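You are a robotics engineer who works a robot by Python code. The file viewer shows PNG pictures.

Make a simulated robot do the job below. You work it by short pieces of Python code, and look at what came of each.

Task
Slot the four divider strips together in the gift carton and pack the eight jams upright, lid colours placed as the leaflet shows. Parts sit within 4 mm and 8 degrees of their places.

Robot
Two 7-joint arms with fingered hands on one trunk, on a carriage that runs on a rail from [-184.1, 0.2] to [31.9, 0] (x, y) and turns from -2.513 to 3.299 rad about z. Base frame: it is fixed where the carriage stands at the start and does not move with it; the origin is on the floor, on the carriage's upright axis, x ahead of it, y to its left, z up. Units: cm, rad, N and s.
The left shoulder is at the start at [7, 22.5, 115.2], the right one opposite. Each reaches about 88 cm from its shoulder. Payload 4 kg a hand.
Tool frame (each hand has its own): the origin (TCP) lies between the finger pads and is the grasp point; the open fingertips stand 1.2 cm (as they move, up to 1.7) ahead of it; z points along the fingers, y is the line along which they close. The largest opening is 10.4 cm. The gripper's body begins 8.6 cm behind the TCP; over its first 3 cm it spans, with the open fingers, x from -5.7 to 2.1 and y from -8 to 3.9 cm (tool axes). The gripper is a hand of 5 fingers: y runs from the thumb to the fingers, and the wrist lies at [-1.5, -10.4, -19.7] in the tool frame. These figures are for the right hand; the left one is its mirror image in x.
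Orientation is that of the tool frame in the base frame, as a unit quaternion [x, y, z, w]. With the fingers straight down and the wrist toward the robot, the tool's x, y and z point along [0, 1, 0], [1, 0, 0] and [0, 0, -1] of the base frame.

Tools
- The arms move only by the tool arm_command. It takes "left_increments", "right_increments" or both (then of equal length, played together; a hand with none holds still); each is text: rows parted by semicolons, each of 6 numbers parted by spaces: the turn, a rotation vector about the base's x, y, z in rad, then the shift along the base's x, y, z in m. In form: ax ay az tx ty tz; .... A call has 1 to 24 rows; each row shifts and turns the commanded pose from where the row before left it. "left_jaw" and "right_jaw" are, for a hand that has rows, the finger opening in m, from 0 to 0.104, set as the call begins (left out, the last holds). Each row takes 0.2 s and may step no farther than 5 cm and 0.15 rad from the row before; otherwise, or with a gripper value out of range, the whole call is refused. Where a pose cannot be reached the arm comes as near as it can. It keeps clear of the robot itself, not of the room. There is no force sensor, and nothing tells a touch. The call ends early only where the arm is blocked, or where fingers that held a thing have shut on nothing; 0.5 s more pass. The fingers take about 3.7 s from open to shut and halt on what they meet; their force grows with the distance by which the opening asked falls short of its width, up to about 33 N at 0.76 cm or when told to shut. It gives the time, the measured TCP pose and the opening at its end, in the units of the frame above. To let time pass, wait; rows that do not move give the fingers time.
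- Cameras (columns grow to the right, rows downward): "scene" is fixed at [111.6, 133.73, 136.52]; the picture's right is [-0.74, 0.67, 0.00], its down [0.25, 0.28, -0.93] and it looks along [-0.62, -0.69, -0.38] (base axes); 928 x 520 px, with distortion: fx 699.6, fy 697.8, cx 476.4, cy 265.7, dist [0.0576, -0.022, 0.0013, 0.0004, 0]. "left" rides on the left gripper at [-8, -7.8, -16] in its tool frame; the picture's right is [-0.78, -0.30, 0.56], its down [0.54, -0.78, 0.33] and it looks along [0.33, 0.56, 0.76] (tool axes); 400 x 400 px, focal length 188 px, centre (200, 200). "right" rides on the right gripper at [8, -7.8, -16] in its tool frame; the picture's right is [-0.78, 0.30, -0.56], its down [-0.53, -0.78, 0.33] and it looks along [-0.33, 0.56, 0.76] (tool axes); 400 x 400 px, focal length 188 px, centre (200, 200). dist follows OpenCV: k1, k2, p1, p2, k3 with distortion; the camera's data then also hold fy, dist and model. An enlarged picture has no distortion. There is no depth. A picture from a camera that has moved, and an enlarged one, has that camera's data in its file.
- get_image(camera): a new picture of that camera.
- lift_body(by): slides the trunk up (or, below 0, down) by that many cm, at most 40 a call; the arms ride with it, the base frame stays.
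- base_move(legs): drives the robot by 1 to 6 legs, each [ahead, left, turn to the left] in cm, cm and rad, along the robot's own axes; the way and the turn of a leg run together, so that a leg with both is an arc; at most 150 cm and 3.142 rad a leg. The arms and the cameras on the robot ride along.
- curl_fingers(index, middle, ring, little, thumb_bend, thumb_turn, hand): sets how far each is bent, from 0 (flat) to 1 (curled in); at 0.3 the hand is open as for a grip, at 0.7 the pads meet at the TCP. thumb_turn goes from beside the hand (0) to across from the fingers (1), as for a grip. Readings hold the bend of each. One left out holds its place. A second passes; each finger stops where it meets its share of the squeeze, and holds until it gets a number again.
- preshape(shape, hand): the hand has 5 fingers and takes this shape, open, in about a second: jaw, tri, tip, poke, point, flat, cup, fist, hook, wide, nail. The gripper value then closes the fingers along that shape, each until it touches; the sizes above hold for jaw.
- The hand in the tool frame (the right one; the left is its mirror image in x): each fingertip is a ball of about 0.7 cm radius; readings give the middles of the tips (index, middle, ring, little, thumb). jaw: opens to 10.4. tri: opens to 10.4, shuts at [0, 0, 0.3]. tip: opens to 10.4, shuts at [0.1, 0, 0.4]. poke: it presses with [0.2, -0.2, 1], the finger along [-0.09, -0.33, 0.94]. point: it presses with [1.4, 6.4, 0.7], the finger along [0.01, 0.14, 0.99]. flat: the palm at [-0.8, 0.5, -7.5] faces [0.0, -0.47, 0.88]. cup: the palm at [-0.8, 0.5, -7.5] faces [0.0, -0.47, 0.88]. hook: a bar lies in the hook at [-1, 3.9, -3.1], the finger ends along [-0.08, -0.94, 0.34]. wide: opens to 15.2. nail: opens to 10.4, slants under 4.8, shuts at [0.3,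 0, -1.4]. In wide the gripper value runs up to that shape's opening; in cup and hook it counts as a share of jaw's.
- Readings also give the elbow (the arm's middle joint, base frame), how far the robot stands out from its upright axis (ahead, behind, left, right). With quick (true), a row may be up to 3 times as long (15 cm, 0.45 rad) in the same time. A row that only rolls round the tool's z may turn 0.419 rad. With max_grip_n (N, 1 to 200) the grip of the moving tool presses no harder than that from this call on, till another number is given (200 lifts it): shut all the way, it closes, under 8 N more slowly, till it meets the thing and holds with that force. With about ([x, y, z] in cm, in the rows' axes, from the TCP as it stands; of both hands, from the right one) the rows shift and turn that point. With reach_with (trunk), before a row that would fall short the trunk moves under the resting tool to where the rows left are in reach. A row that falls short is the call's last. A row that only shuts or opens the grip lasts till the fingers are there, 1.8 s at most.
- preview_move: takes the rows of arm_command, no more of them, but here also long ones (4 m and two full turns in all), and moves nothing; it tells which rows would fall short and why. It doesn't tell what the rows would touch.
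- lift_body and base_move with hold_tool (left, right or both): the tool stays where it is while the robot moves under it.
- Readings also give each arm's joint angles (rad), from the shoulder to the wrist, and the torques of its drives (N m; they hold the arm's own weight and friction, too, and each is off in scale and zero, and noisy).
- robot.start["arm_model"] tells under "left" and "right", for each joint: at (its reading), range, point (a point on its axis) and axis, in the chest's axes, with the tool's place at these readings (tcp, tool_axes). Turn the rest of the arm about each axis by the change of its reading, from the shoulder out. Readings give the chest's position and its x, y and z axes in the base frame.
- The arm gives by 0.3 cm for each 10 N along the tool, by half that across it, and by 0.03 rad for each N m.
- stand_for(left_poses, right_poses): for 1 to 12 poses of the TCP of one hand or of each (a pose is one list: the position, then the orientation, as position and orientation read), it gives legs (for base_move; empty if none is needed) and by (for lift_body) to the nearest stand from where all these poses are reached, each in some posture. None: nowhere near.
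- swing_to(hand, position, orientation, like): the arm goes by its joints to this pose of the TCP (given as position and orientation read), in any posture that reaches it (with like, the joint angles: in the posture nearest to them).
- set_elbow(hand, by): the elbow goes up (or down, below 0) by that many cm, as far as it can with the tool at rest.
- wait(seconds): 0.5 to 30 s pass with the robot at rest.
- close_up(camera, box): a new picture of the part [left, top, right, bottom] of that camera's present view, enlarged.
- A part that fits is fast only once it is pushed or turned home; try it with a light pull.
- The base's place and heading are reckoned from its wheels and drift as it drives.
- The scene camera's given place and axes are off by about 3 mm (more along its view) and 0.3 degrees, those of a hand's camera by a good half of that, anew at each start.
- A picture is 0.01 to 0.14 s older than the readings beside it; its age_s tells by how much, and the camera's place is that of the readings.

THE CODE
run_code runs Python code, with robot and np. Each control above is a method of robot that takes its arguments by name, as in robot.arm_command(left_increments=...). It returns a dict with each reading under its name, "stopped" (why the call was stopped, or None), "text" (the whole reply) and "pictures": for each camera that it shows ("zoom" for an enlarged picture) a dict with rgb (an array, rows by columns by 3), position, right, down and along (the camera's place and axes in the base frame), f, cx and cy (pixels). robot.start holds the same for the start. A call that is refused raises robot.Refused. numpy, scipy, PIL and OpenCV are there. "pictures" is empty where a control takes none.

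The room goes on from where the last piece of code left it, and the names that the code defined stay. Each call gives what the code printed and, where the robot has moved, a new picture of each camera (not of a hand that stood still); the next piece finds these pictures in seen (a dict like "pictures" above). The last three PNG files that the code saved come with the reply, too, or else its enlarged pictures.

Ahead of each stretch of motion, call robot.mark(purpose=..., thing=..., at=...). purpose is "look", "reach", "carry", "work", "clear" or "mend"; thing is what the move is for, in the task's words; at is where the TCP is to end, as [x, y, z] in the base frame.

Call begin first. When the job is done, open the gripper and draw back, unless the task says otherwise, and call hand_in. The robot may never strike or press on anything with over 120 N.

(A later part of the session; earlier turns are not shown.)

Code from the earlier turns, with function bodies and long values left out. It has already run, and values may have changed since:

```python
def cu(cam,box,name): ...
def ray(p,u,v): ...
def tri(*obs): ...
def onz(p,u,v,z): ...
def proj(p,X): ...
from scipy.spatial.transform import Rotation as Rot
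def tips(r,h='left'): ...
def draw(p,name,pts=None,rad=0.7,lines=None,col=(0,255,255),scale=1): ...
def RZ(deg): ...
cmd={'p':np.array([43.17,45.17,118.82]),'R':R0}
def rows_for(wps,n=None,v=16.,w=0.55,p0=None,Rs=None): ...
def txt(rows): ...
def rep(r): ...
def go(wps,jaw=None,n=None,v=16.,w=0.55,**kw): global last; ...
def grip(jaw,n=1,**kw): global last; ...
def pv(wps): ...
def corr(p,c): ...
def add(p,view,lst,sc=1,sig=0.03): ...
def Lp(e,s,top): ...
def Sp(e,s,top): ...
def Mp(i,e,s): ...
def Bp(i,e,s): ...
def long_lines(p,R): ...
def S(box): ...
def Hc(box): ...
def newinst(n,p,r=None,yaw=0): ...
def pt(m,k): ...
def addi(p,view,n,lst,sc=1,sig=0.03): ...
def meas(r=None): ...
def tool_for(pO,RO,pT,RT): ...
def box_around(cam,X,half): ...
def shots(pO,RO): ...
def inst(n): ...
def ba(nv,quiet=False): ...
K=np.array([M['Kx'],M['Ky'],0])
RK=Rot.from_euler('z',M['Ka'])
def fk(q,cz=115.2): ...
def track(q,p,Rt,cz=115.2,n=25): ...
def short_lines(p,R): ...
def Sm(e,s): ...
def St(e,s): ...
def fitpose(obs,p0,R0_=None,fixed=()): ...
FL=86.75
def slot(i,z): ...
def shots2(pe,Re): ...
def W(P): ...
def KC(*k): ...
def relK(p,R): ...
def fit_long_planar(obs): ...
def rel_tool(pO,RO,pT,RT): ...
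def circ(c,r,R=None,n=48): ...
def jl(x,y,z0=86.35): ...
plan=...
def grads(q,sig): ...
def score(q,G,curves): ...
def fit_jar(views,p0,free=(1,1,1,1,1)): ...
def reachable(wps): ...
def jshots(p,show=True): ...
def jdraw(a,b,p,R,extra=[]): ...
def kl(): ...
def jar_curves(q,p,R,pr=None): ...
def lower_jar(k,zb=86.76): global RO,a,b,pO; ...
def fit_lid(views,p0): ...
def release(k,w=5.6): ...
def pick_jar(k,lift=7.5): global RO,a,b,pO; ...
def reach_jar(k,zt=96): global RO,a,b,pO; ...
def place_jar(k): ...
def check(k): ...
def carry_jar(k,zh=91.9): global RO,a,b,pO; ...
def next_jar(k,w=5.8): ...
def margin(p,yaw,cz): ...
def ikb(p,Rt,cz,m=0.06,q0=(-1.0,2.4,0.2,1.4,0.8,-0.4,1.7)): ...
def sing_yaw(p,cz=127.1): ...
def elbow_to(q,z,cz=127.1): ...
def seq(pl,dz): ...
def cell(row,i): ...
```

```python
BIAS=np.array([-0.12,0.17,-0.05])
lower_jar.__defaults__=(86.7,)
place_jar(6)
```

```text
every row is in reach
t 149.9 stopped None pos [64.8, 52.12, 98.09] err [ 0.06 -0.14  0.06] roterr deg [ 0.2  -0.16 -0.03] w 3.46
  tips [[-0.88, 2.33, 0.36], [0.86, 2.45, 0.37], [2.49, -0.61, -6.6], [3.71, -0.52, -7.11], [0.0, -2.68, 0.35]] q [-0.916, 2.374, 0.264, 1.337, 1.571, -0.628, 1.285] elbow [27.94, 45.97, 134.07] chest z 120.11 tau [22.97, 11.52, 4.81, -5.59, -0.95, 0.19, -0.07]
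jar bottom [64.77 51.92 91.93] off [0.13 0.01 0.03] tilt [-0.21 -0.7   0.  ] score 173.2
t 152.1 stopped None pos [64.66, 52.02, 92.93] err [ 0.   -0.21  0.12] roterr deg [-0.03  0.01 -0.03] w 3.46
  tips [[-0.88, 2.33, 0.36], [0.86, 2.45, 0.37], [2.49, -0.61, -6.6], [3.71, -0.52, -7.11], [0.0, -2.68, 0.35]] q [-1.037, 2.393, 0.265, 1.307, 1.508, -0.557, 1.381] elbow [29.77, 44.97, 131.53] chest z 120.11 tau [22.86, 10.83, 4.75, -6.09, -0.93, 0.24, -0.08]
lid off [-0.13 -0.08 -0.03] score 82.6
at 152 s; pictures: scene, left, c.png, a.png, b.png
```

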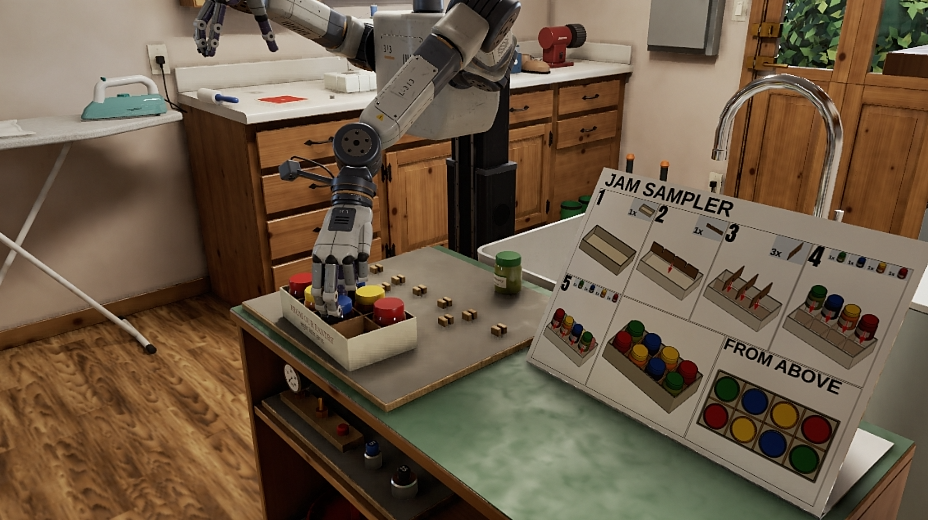

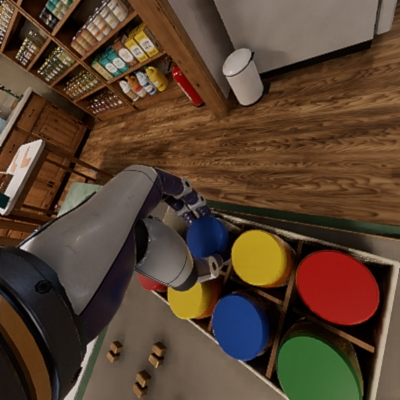

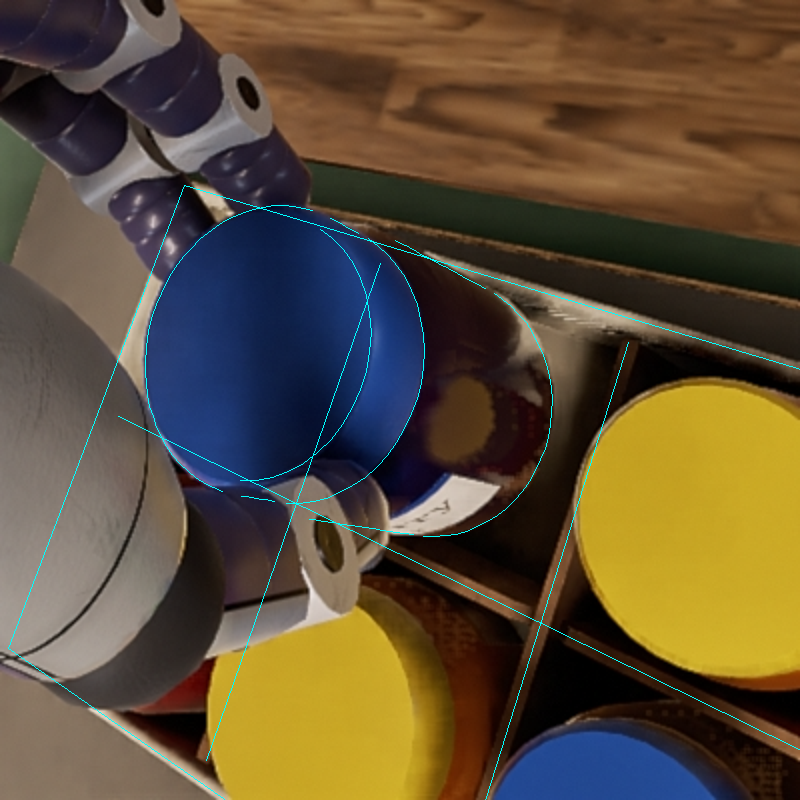

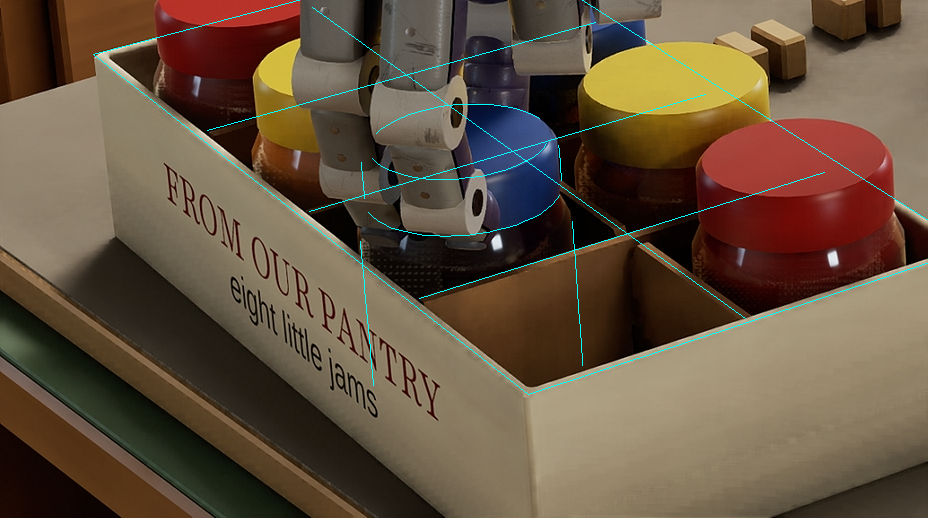

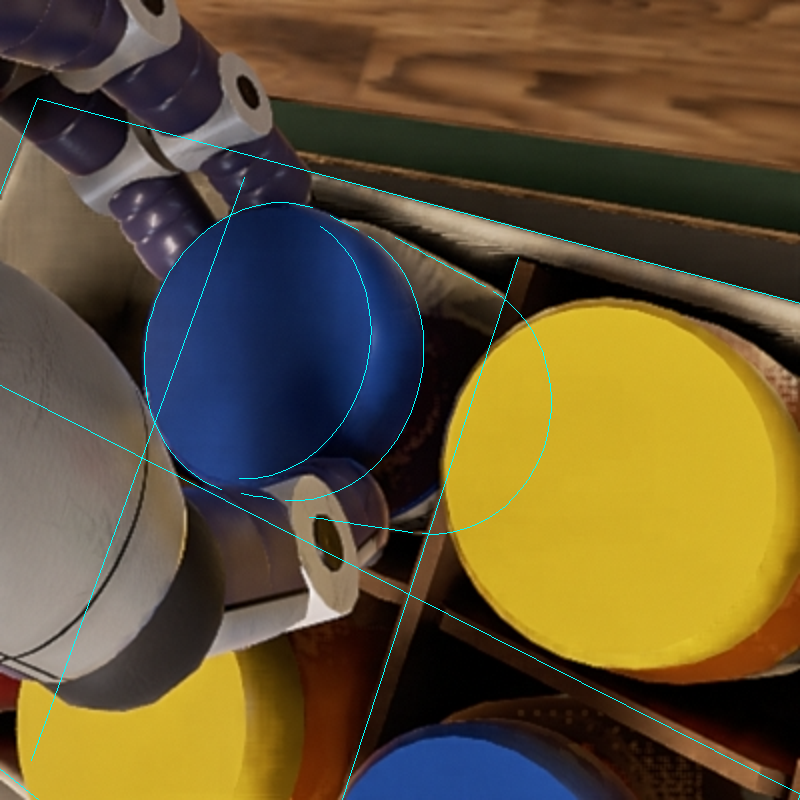

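```python
next_jar(7,5.7)
```

```text
t 153.7 stopped None pos [64.67, 52.01, 92.94] err [ 0.01 -0.22  0.13] roterr deg [-0.08 -0.09 -0.03] w 5.75
  tips [[-0.92, 3.61, 0.41], [0.87, 3.52, 0.38], [2.52, -0.67, -5.66], [3.67, -0.81, -6.29], [0.0, -3.75, 0.32]] q [-1.038, 2.393, 0.265, 1.306, 1.51, -0.557, 1.379] elbow [30.05, 45.16, 131.42] chest z 120.11 tau [22.34, 9.36, 4.35, -5.38, -0.74, 0.14, -0.09]
every row is in reach
t 157.2 stopped None pos [32.5, 55.12, 92.71] err [-0.06 -0.12  0.29] roterr deg [-0.41 -0.07 -0.03] w 5.73
  tips [[-0.92, 3.61, 0.41], [0.87, 3.52, 0.38], [2.57, -0.72, -5.62], [3.63, -0.86, -6.18], [0.0, -3.75, 0.32]] q [0.302, 2.143, -1.075, 2.234, 0.565, -0.569, 1.857] elbow [3.0, 51.82, 136.61] chest z 120.27 tau [4.85, 19.83, 4.99, -1.38, -0.67, -0.15, -0.1]
jar bottom [32.54 55.03 86.35] off [ 0.06 -0.01  0.  ] tilt [0. 0. 0.] score 135.4
shift [ 0.04 -0.09 -0.  ]
t 158.9 stopped None pos [32.53, 55.15, 92.68] err [-0.03 -0.09  0.26] roterr deg [-0.41 -0.07 -0.03] w 3.44
  tips [[-0.9, 2.5, 0.42], [0.83, 2.38, 0.44], [2.41, -0.69, -6.11], [3.68, -0.72, -6.66], [0.02, -2.67, 0.32]] q [0.302, 2.143, -1.075, 2.232, 0.564, -0.569, 1.857] elbow [3.0, 51.82, 136.61] chest z 120.27 tau [4.45, 20.81, 5.0, -0.93, -0.7, -0.09, -0.11]
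t 160.5 stopped None pos [32.53, 54.92, 100.52] err [-0.03 -0.32  0.1 ] roterr deg [-0.41 -0.07 -0.03] w 3.46
  tips [[-0.89, 2.44, 0.41], [0.82, 2.45, 0.37], [2.52, -0.39, -6.63], [3.74, -0.57, -7.1], [0.02, -2.67, 0.32]] q [0.204, 2.433, -0.942, 2.267, 0.864, -0.377, 1.745] elbow [3.3, 45.67, 144.9] chest z 120.26 tau [4.54, 18.66, 4.26, -4.05, -0.75, 0.0, -0.08]
jar bottom [32.49 54.84 94.32] off [-0.05 -0.19 -0.03] tilt [ 0.1  -0.71  0.  ] score 163.6
in hand [ 0.   -0.06  6.2 ]
at 160 s; pictures: scene, left, c.png, a.png, b.png
```

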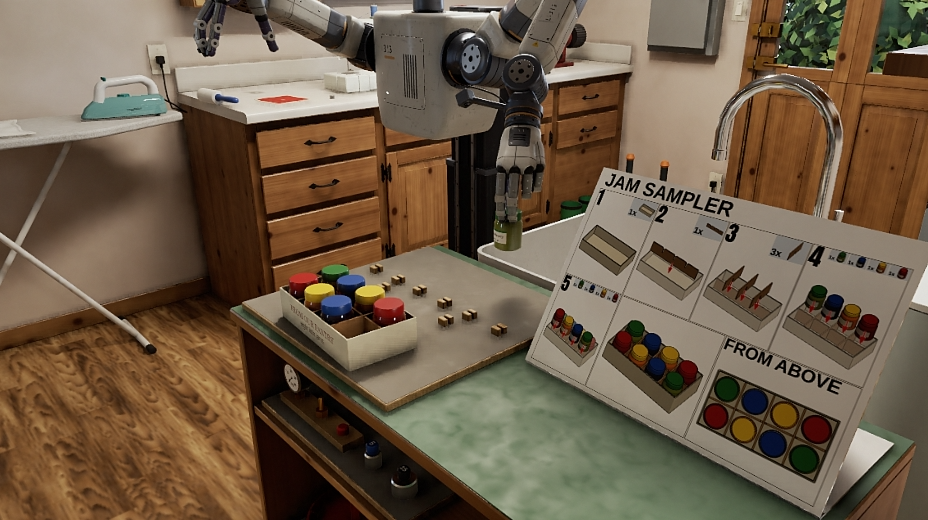

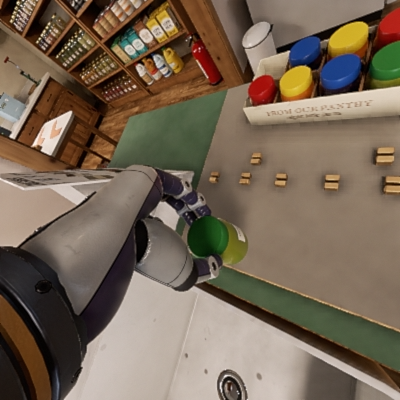

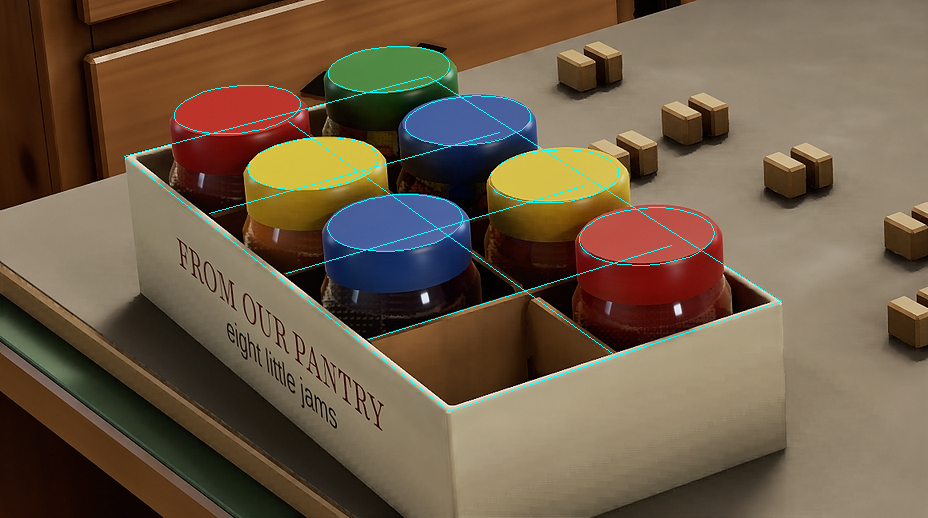

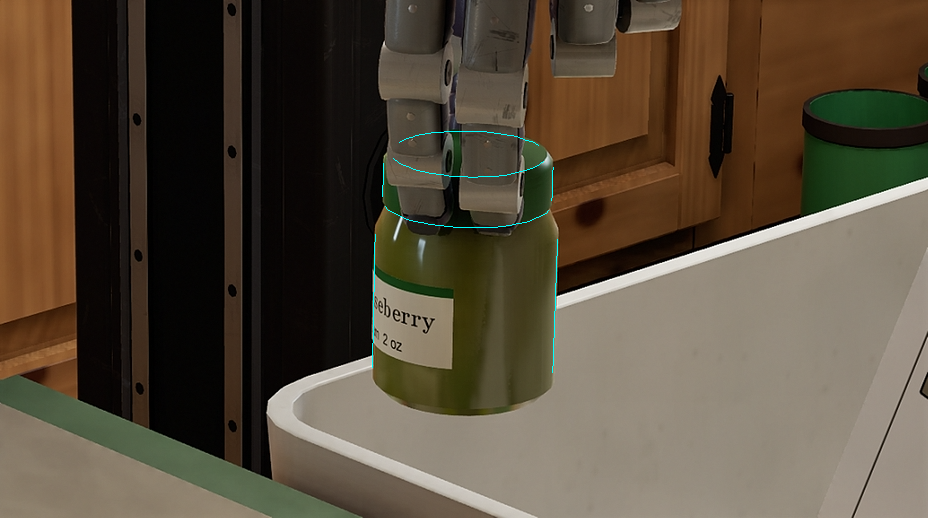

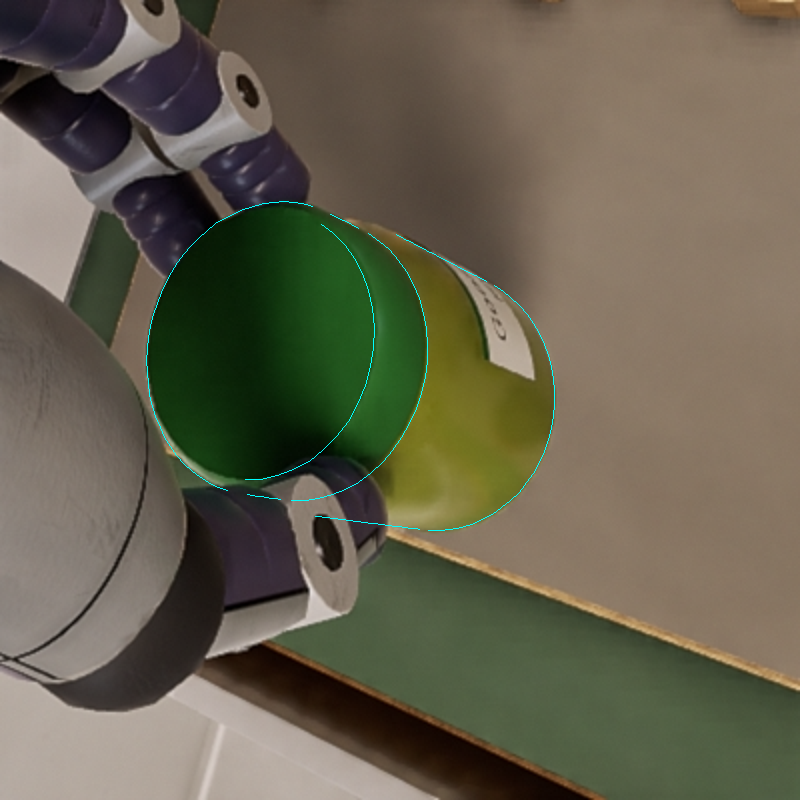

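```python
place_jar(7)
```

```text
every row is in reach
t 163.7 stopped None pos [64.97, 57.57, 98.1] err [-0.05 -0.1   0.05] roterr deg [-0.25 -0.17 -0.03] w 3.51
  tips [[-0.89, 2.44, 0.41], [0.91, 2.45, 0.42], [2.52, -0.39, -6.63], [3.74, -0.57, -7.1], [-0.13, -2.75, 0.35]] q [-0.965, 2.36, 0.225, 1.162, 1.808, -0.585, 0.995] elbow [28.34, 46.22, 132.55] chest z 120.13 tau [23.37, 12.9, 4.28, -6.35, -0.88, 0.48, -0.08]
jar bottom [64.93 57.48 91.85] off [-0.1   0.07 -0.05] tilt [1.03 0.74 0.  ] score 148.2
t 166.0 stopped None pos [65.06, 57.45, 92.83] err [-0.   -0.23 -0.07] roterr deg [ 0.09 -0.23 -0.02] w 3.51
  tips [[-0.89, 2.44, 0.41], [0.91, 2.45, 0.42], [2.52, -0.39, -6.63], [3.74, -0.57, -7.1], [0.04, -2.72, 0.31]] q [-1.08, 2.384, 0.195, 1.138, 1.803, -0.464, 1.07] elbow [29.91, 45.55, 130.19] chest z 120.13 tau [23.16, 10.83, 4.12, -7.02, -0.55, 0.45, -0.13]
lid off [-0.14  0.04 -0.02] score 77.3
at 166 s; pictures: scene, left, c.png, a.png, b.png
```

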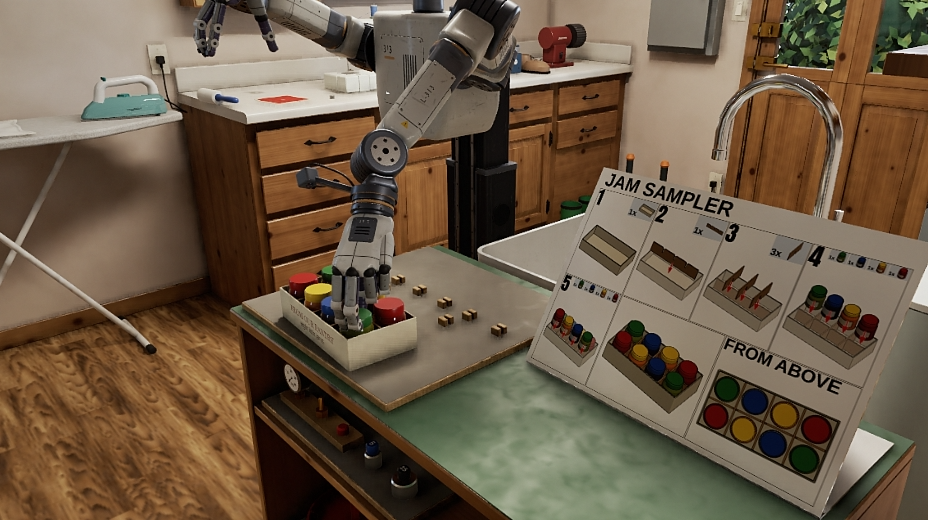

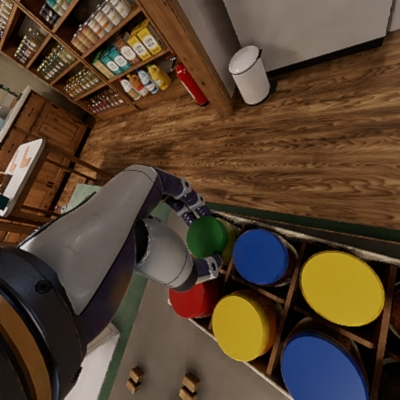

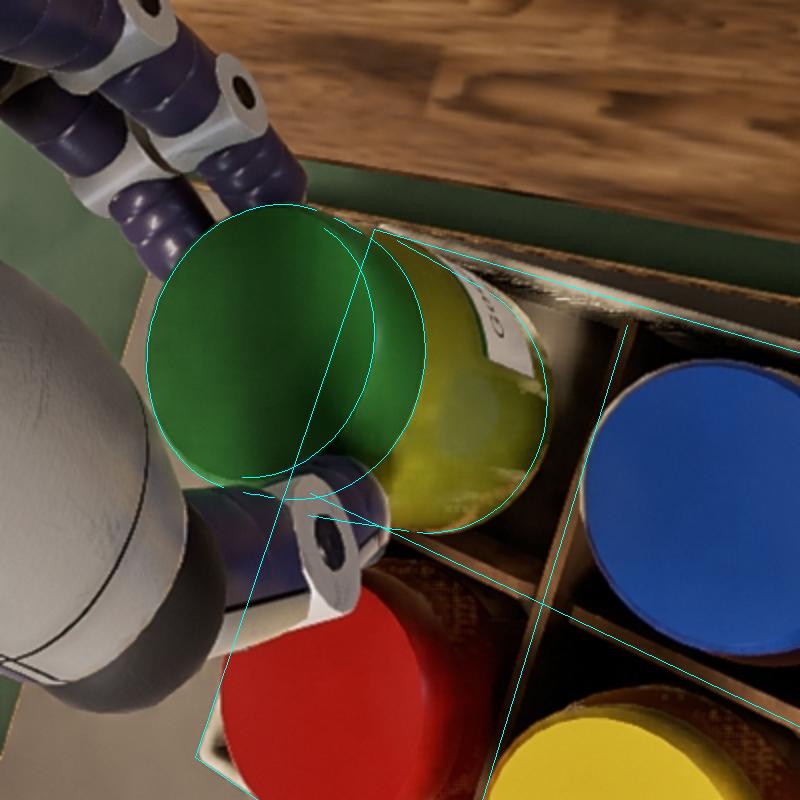

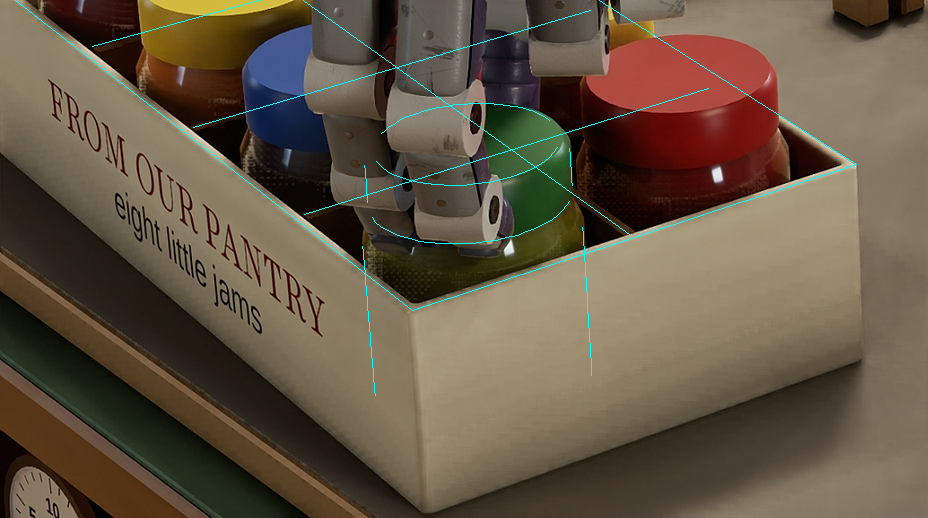

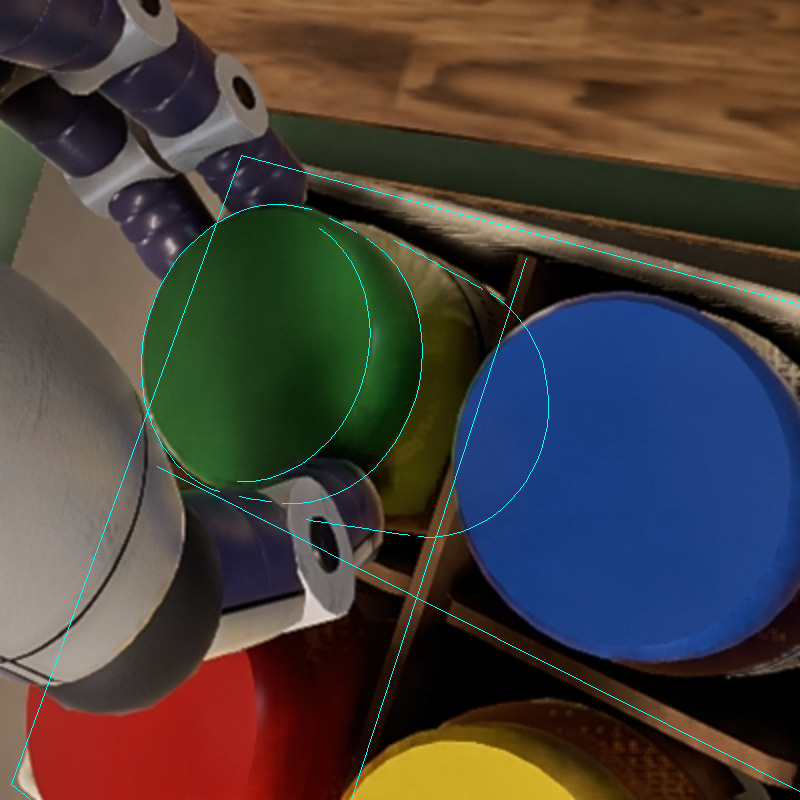

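```python
wps=[(np.r_[cmd['p'][:2],97.5],None),((54,55,107),RZ(35))]
assert reachable(wps)
robot.mark(purpose='clear',thing='packed gift carton',at=[54,55,107])
r=grip(5.7)
r=go(wps,v=14)
a=S([275,255,425,372]);b=Hc([175,130,375,330])
nom={}
for n,_,row,i,_ in plan:
    pn=RK.apply([(-2.745,2.745)[row],(i-1.5)*5.49,FL])+K;nom[n]=pn
    print(n,row,i,end=' ');fit_lid([a,b],pn)
L=kl()+[circ(p+[0,0,6.45],2.0) for p in nom.values()]
draw(a,'a.png');draw(b,'b.png',scale=2,lines=L);draw(a,'c.png',lines=L)
```

```text
every row is in reach
t 167.6 stopped None pos [65.07, 57.45, 92.85] err [ 0.01 -0.23 -0.05] roterr deg [ 0.09 -0.23 -0.02] w 5.71
  tips [[-0.92, 3.48, 0.41], [0.84, 3.63, 0.4], [2.48, -0.76, -5.69], [3.64, -0.7, -6.29], [-0.04, -3.67, 0.32]] q [-1.082, 2.384, 0.195, 1.136, 1.803, -0.466, 1.068] elbow [29.91, 45.55, 130.19] chest z 120.13 tau [22.34, 9.76, 3.61, -6.13, -0.6, 0.33, -0.11]
t 169.8 stopped None pos [53.91, 54.89, 106.91] err [-0.09 -0.11 -0.09] roterr deg [-0.11 -0.46 -0.03] w 5.73
  tips [[-0.92, 3.48, 0.41], [0.84, 3.63, 0.4], [2.45, -0.65, -5.62], [3.59, -0.78, -6.21], [-0.04, -3.67, 0.32]] q [-0.304, 2.276, -0.138, 1.686, 1.642, -0.627, 1.042] elbow [15.13, 48.65, 140.19] chest z 120.15 tau [14.38, 18.59, 5.76, -5.3, -0.62, 0.28, -0.14]
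G1 0 0 lid off [0.05 0.14 0.05] score 85.8
B1 0 1 lid off [ 0.02 -0.07  0.04] score 115.3
Y1 0 2 lid off [-0.12 -0.02  0.05] score 111.7
R2 0 3 lid off [-0.1  -0.09  0.04] score 108.4
R1 1 0 lid off [0.08 0.3  0.07] score 75.4
Y2 1 1 lid off [-0.02  0.07  0.05] score 117.9
B2 1 2 lid off [-0.01  0.02  0.04] score 114.4
G2 1 3 lid off [-0.16  0.07  0.02] score 114.0
at 170 s; pictures: scene, left, a.png, b.png, c.png
```

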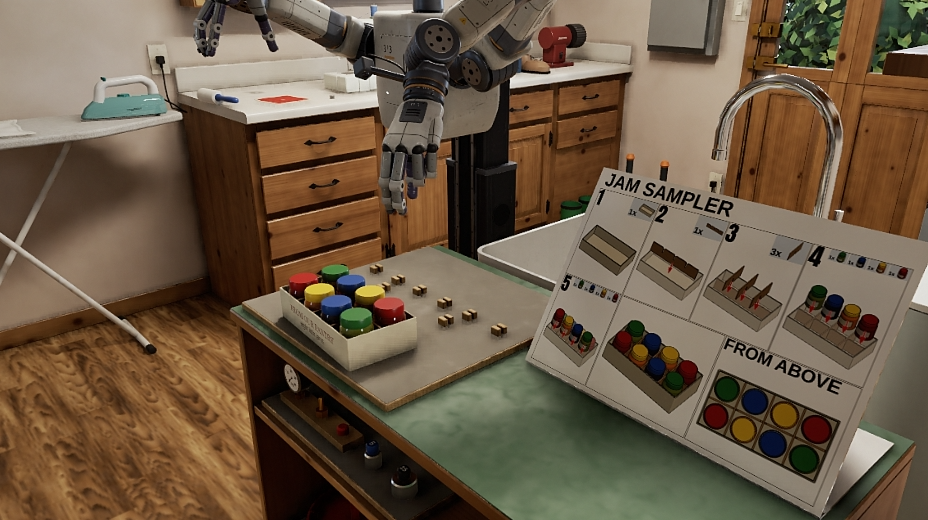

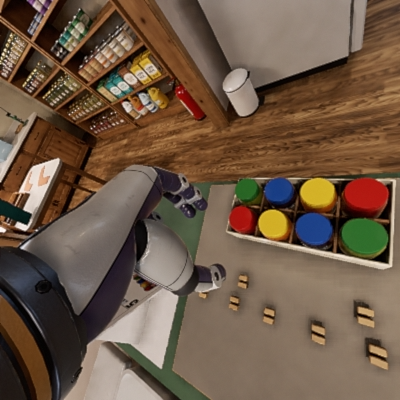

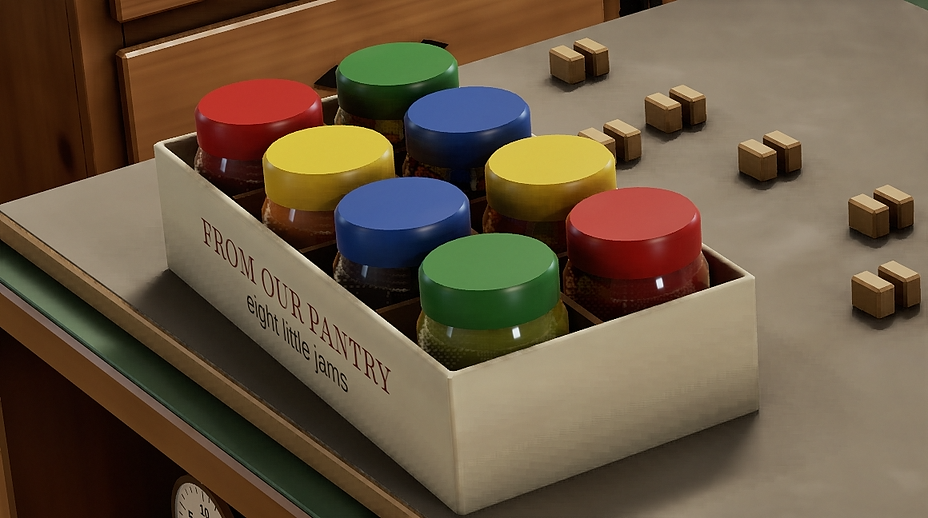

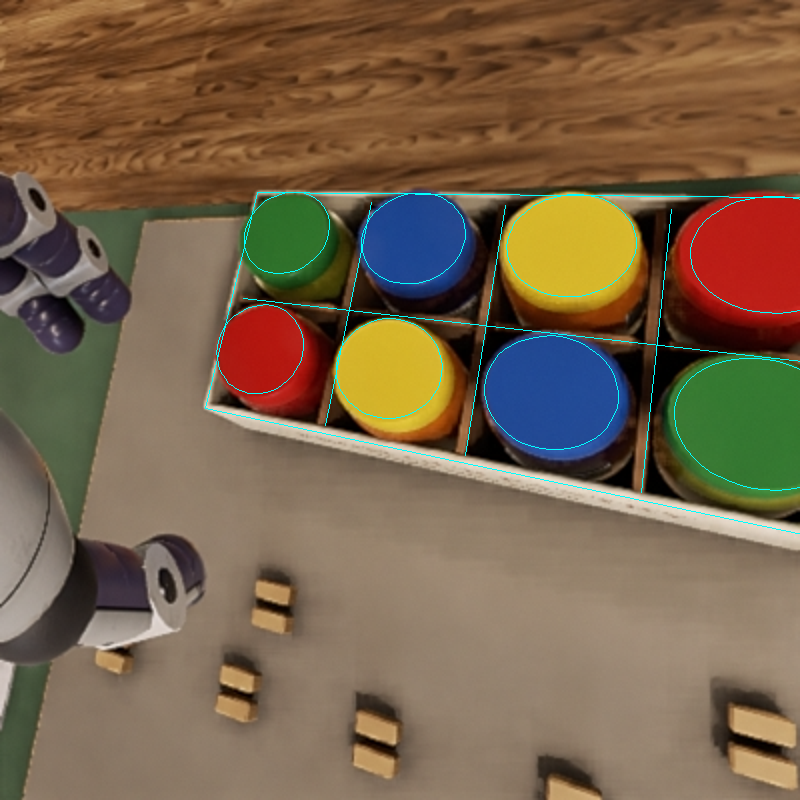

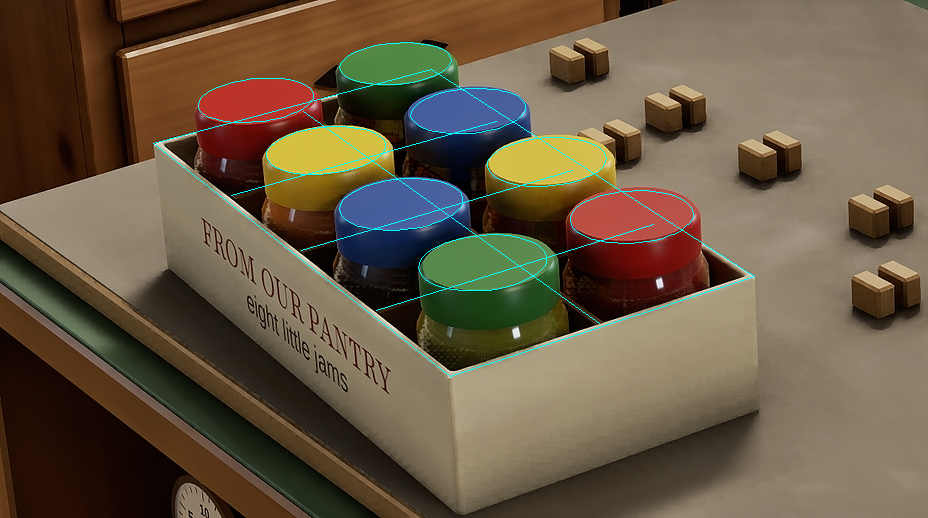

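```python
b=Hc([300,170,400,275]);a=S([275,258,365,312])
draw(b,'b.png',scale=2);draw(a,'a.png',lines=L)
for n in('R1','G1','Y2'):
    p,_=fit_lid([a,b],nom[n]+[0,0.1,0.03]);print(n,RK.inv().apply(p-nom[n]))
    if n=='R1': pr1=p
draw(b,'c.png',scale=2,lines=kl()+jar_curves(b,pr1,Rot.identity()))
for k in (('C',1,-1,1),('C',-1,-1,1),('I',1,-1,1),('I',-1,-1,1)): print(k,proj(b,KC(*k))*2)
```

```text
lid off [0.07 0.16 0.02] score 94.7
R1 [0.05 0.27 0.05]
lid off [0.05 0.03 0.02] score 101.4
G1 [0.04 0.14 0.05]
lid off [-0.02 -0.03  0.01] score 113.0
Y2 [-0.02  0.07  0.04]
('C', 1, -1, 1) [[774.6   73.82]]
('C', -1, -1, 1) [[748.92 742.17]]
('I', 1, -1, 1) [[751.15  88.27]]
('I', -1, -1, 1) [[724.5  718.81]]
at 170 s; pictures: b.png, a.png, c.png
```

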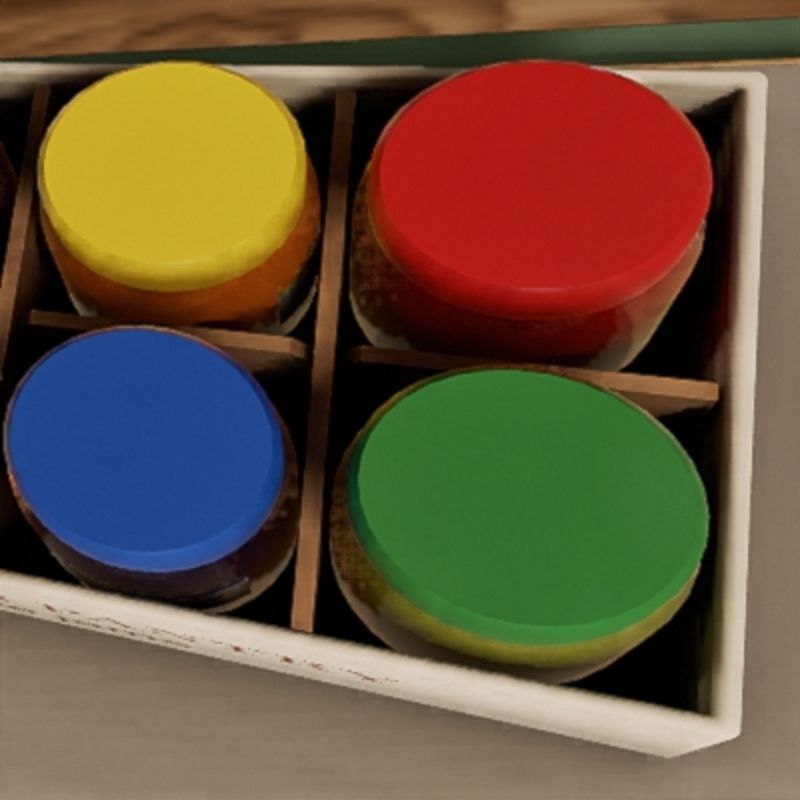

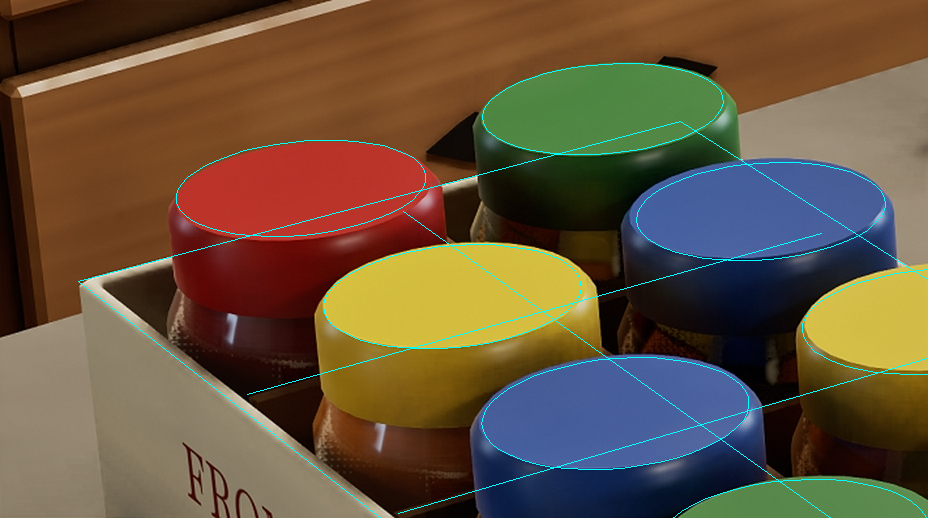

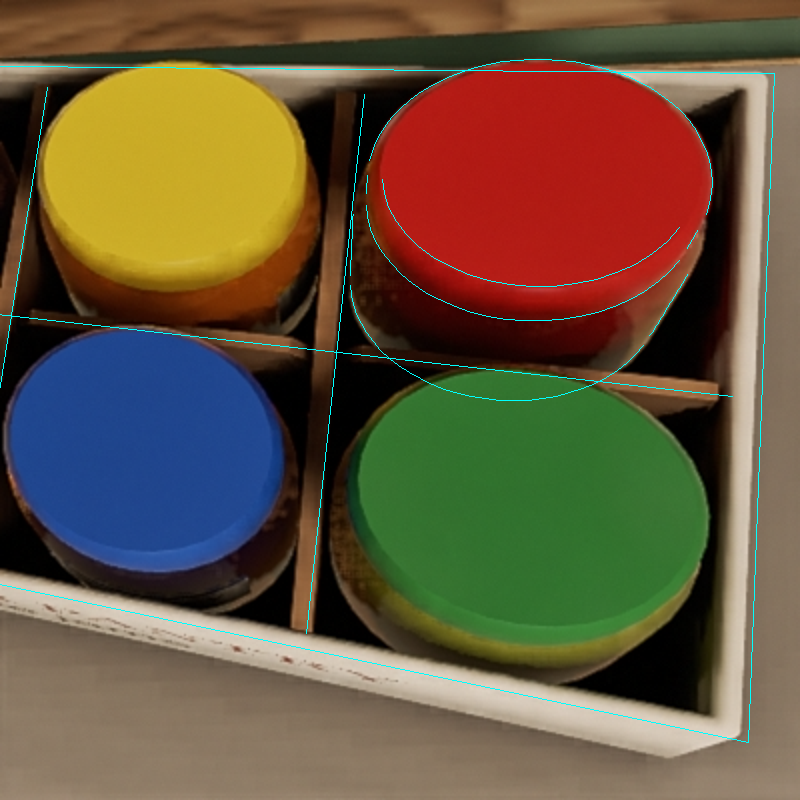

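Request:
hand_in()

```text
Handed in.
```

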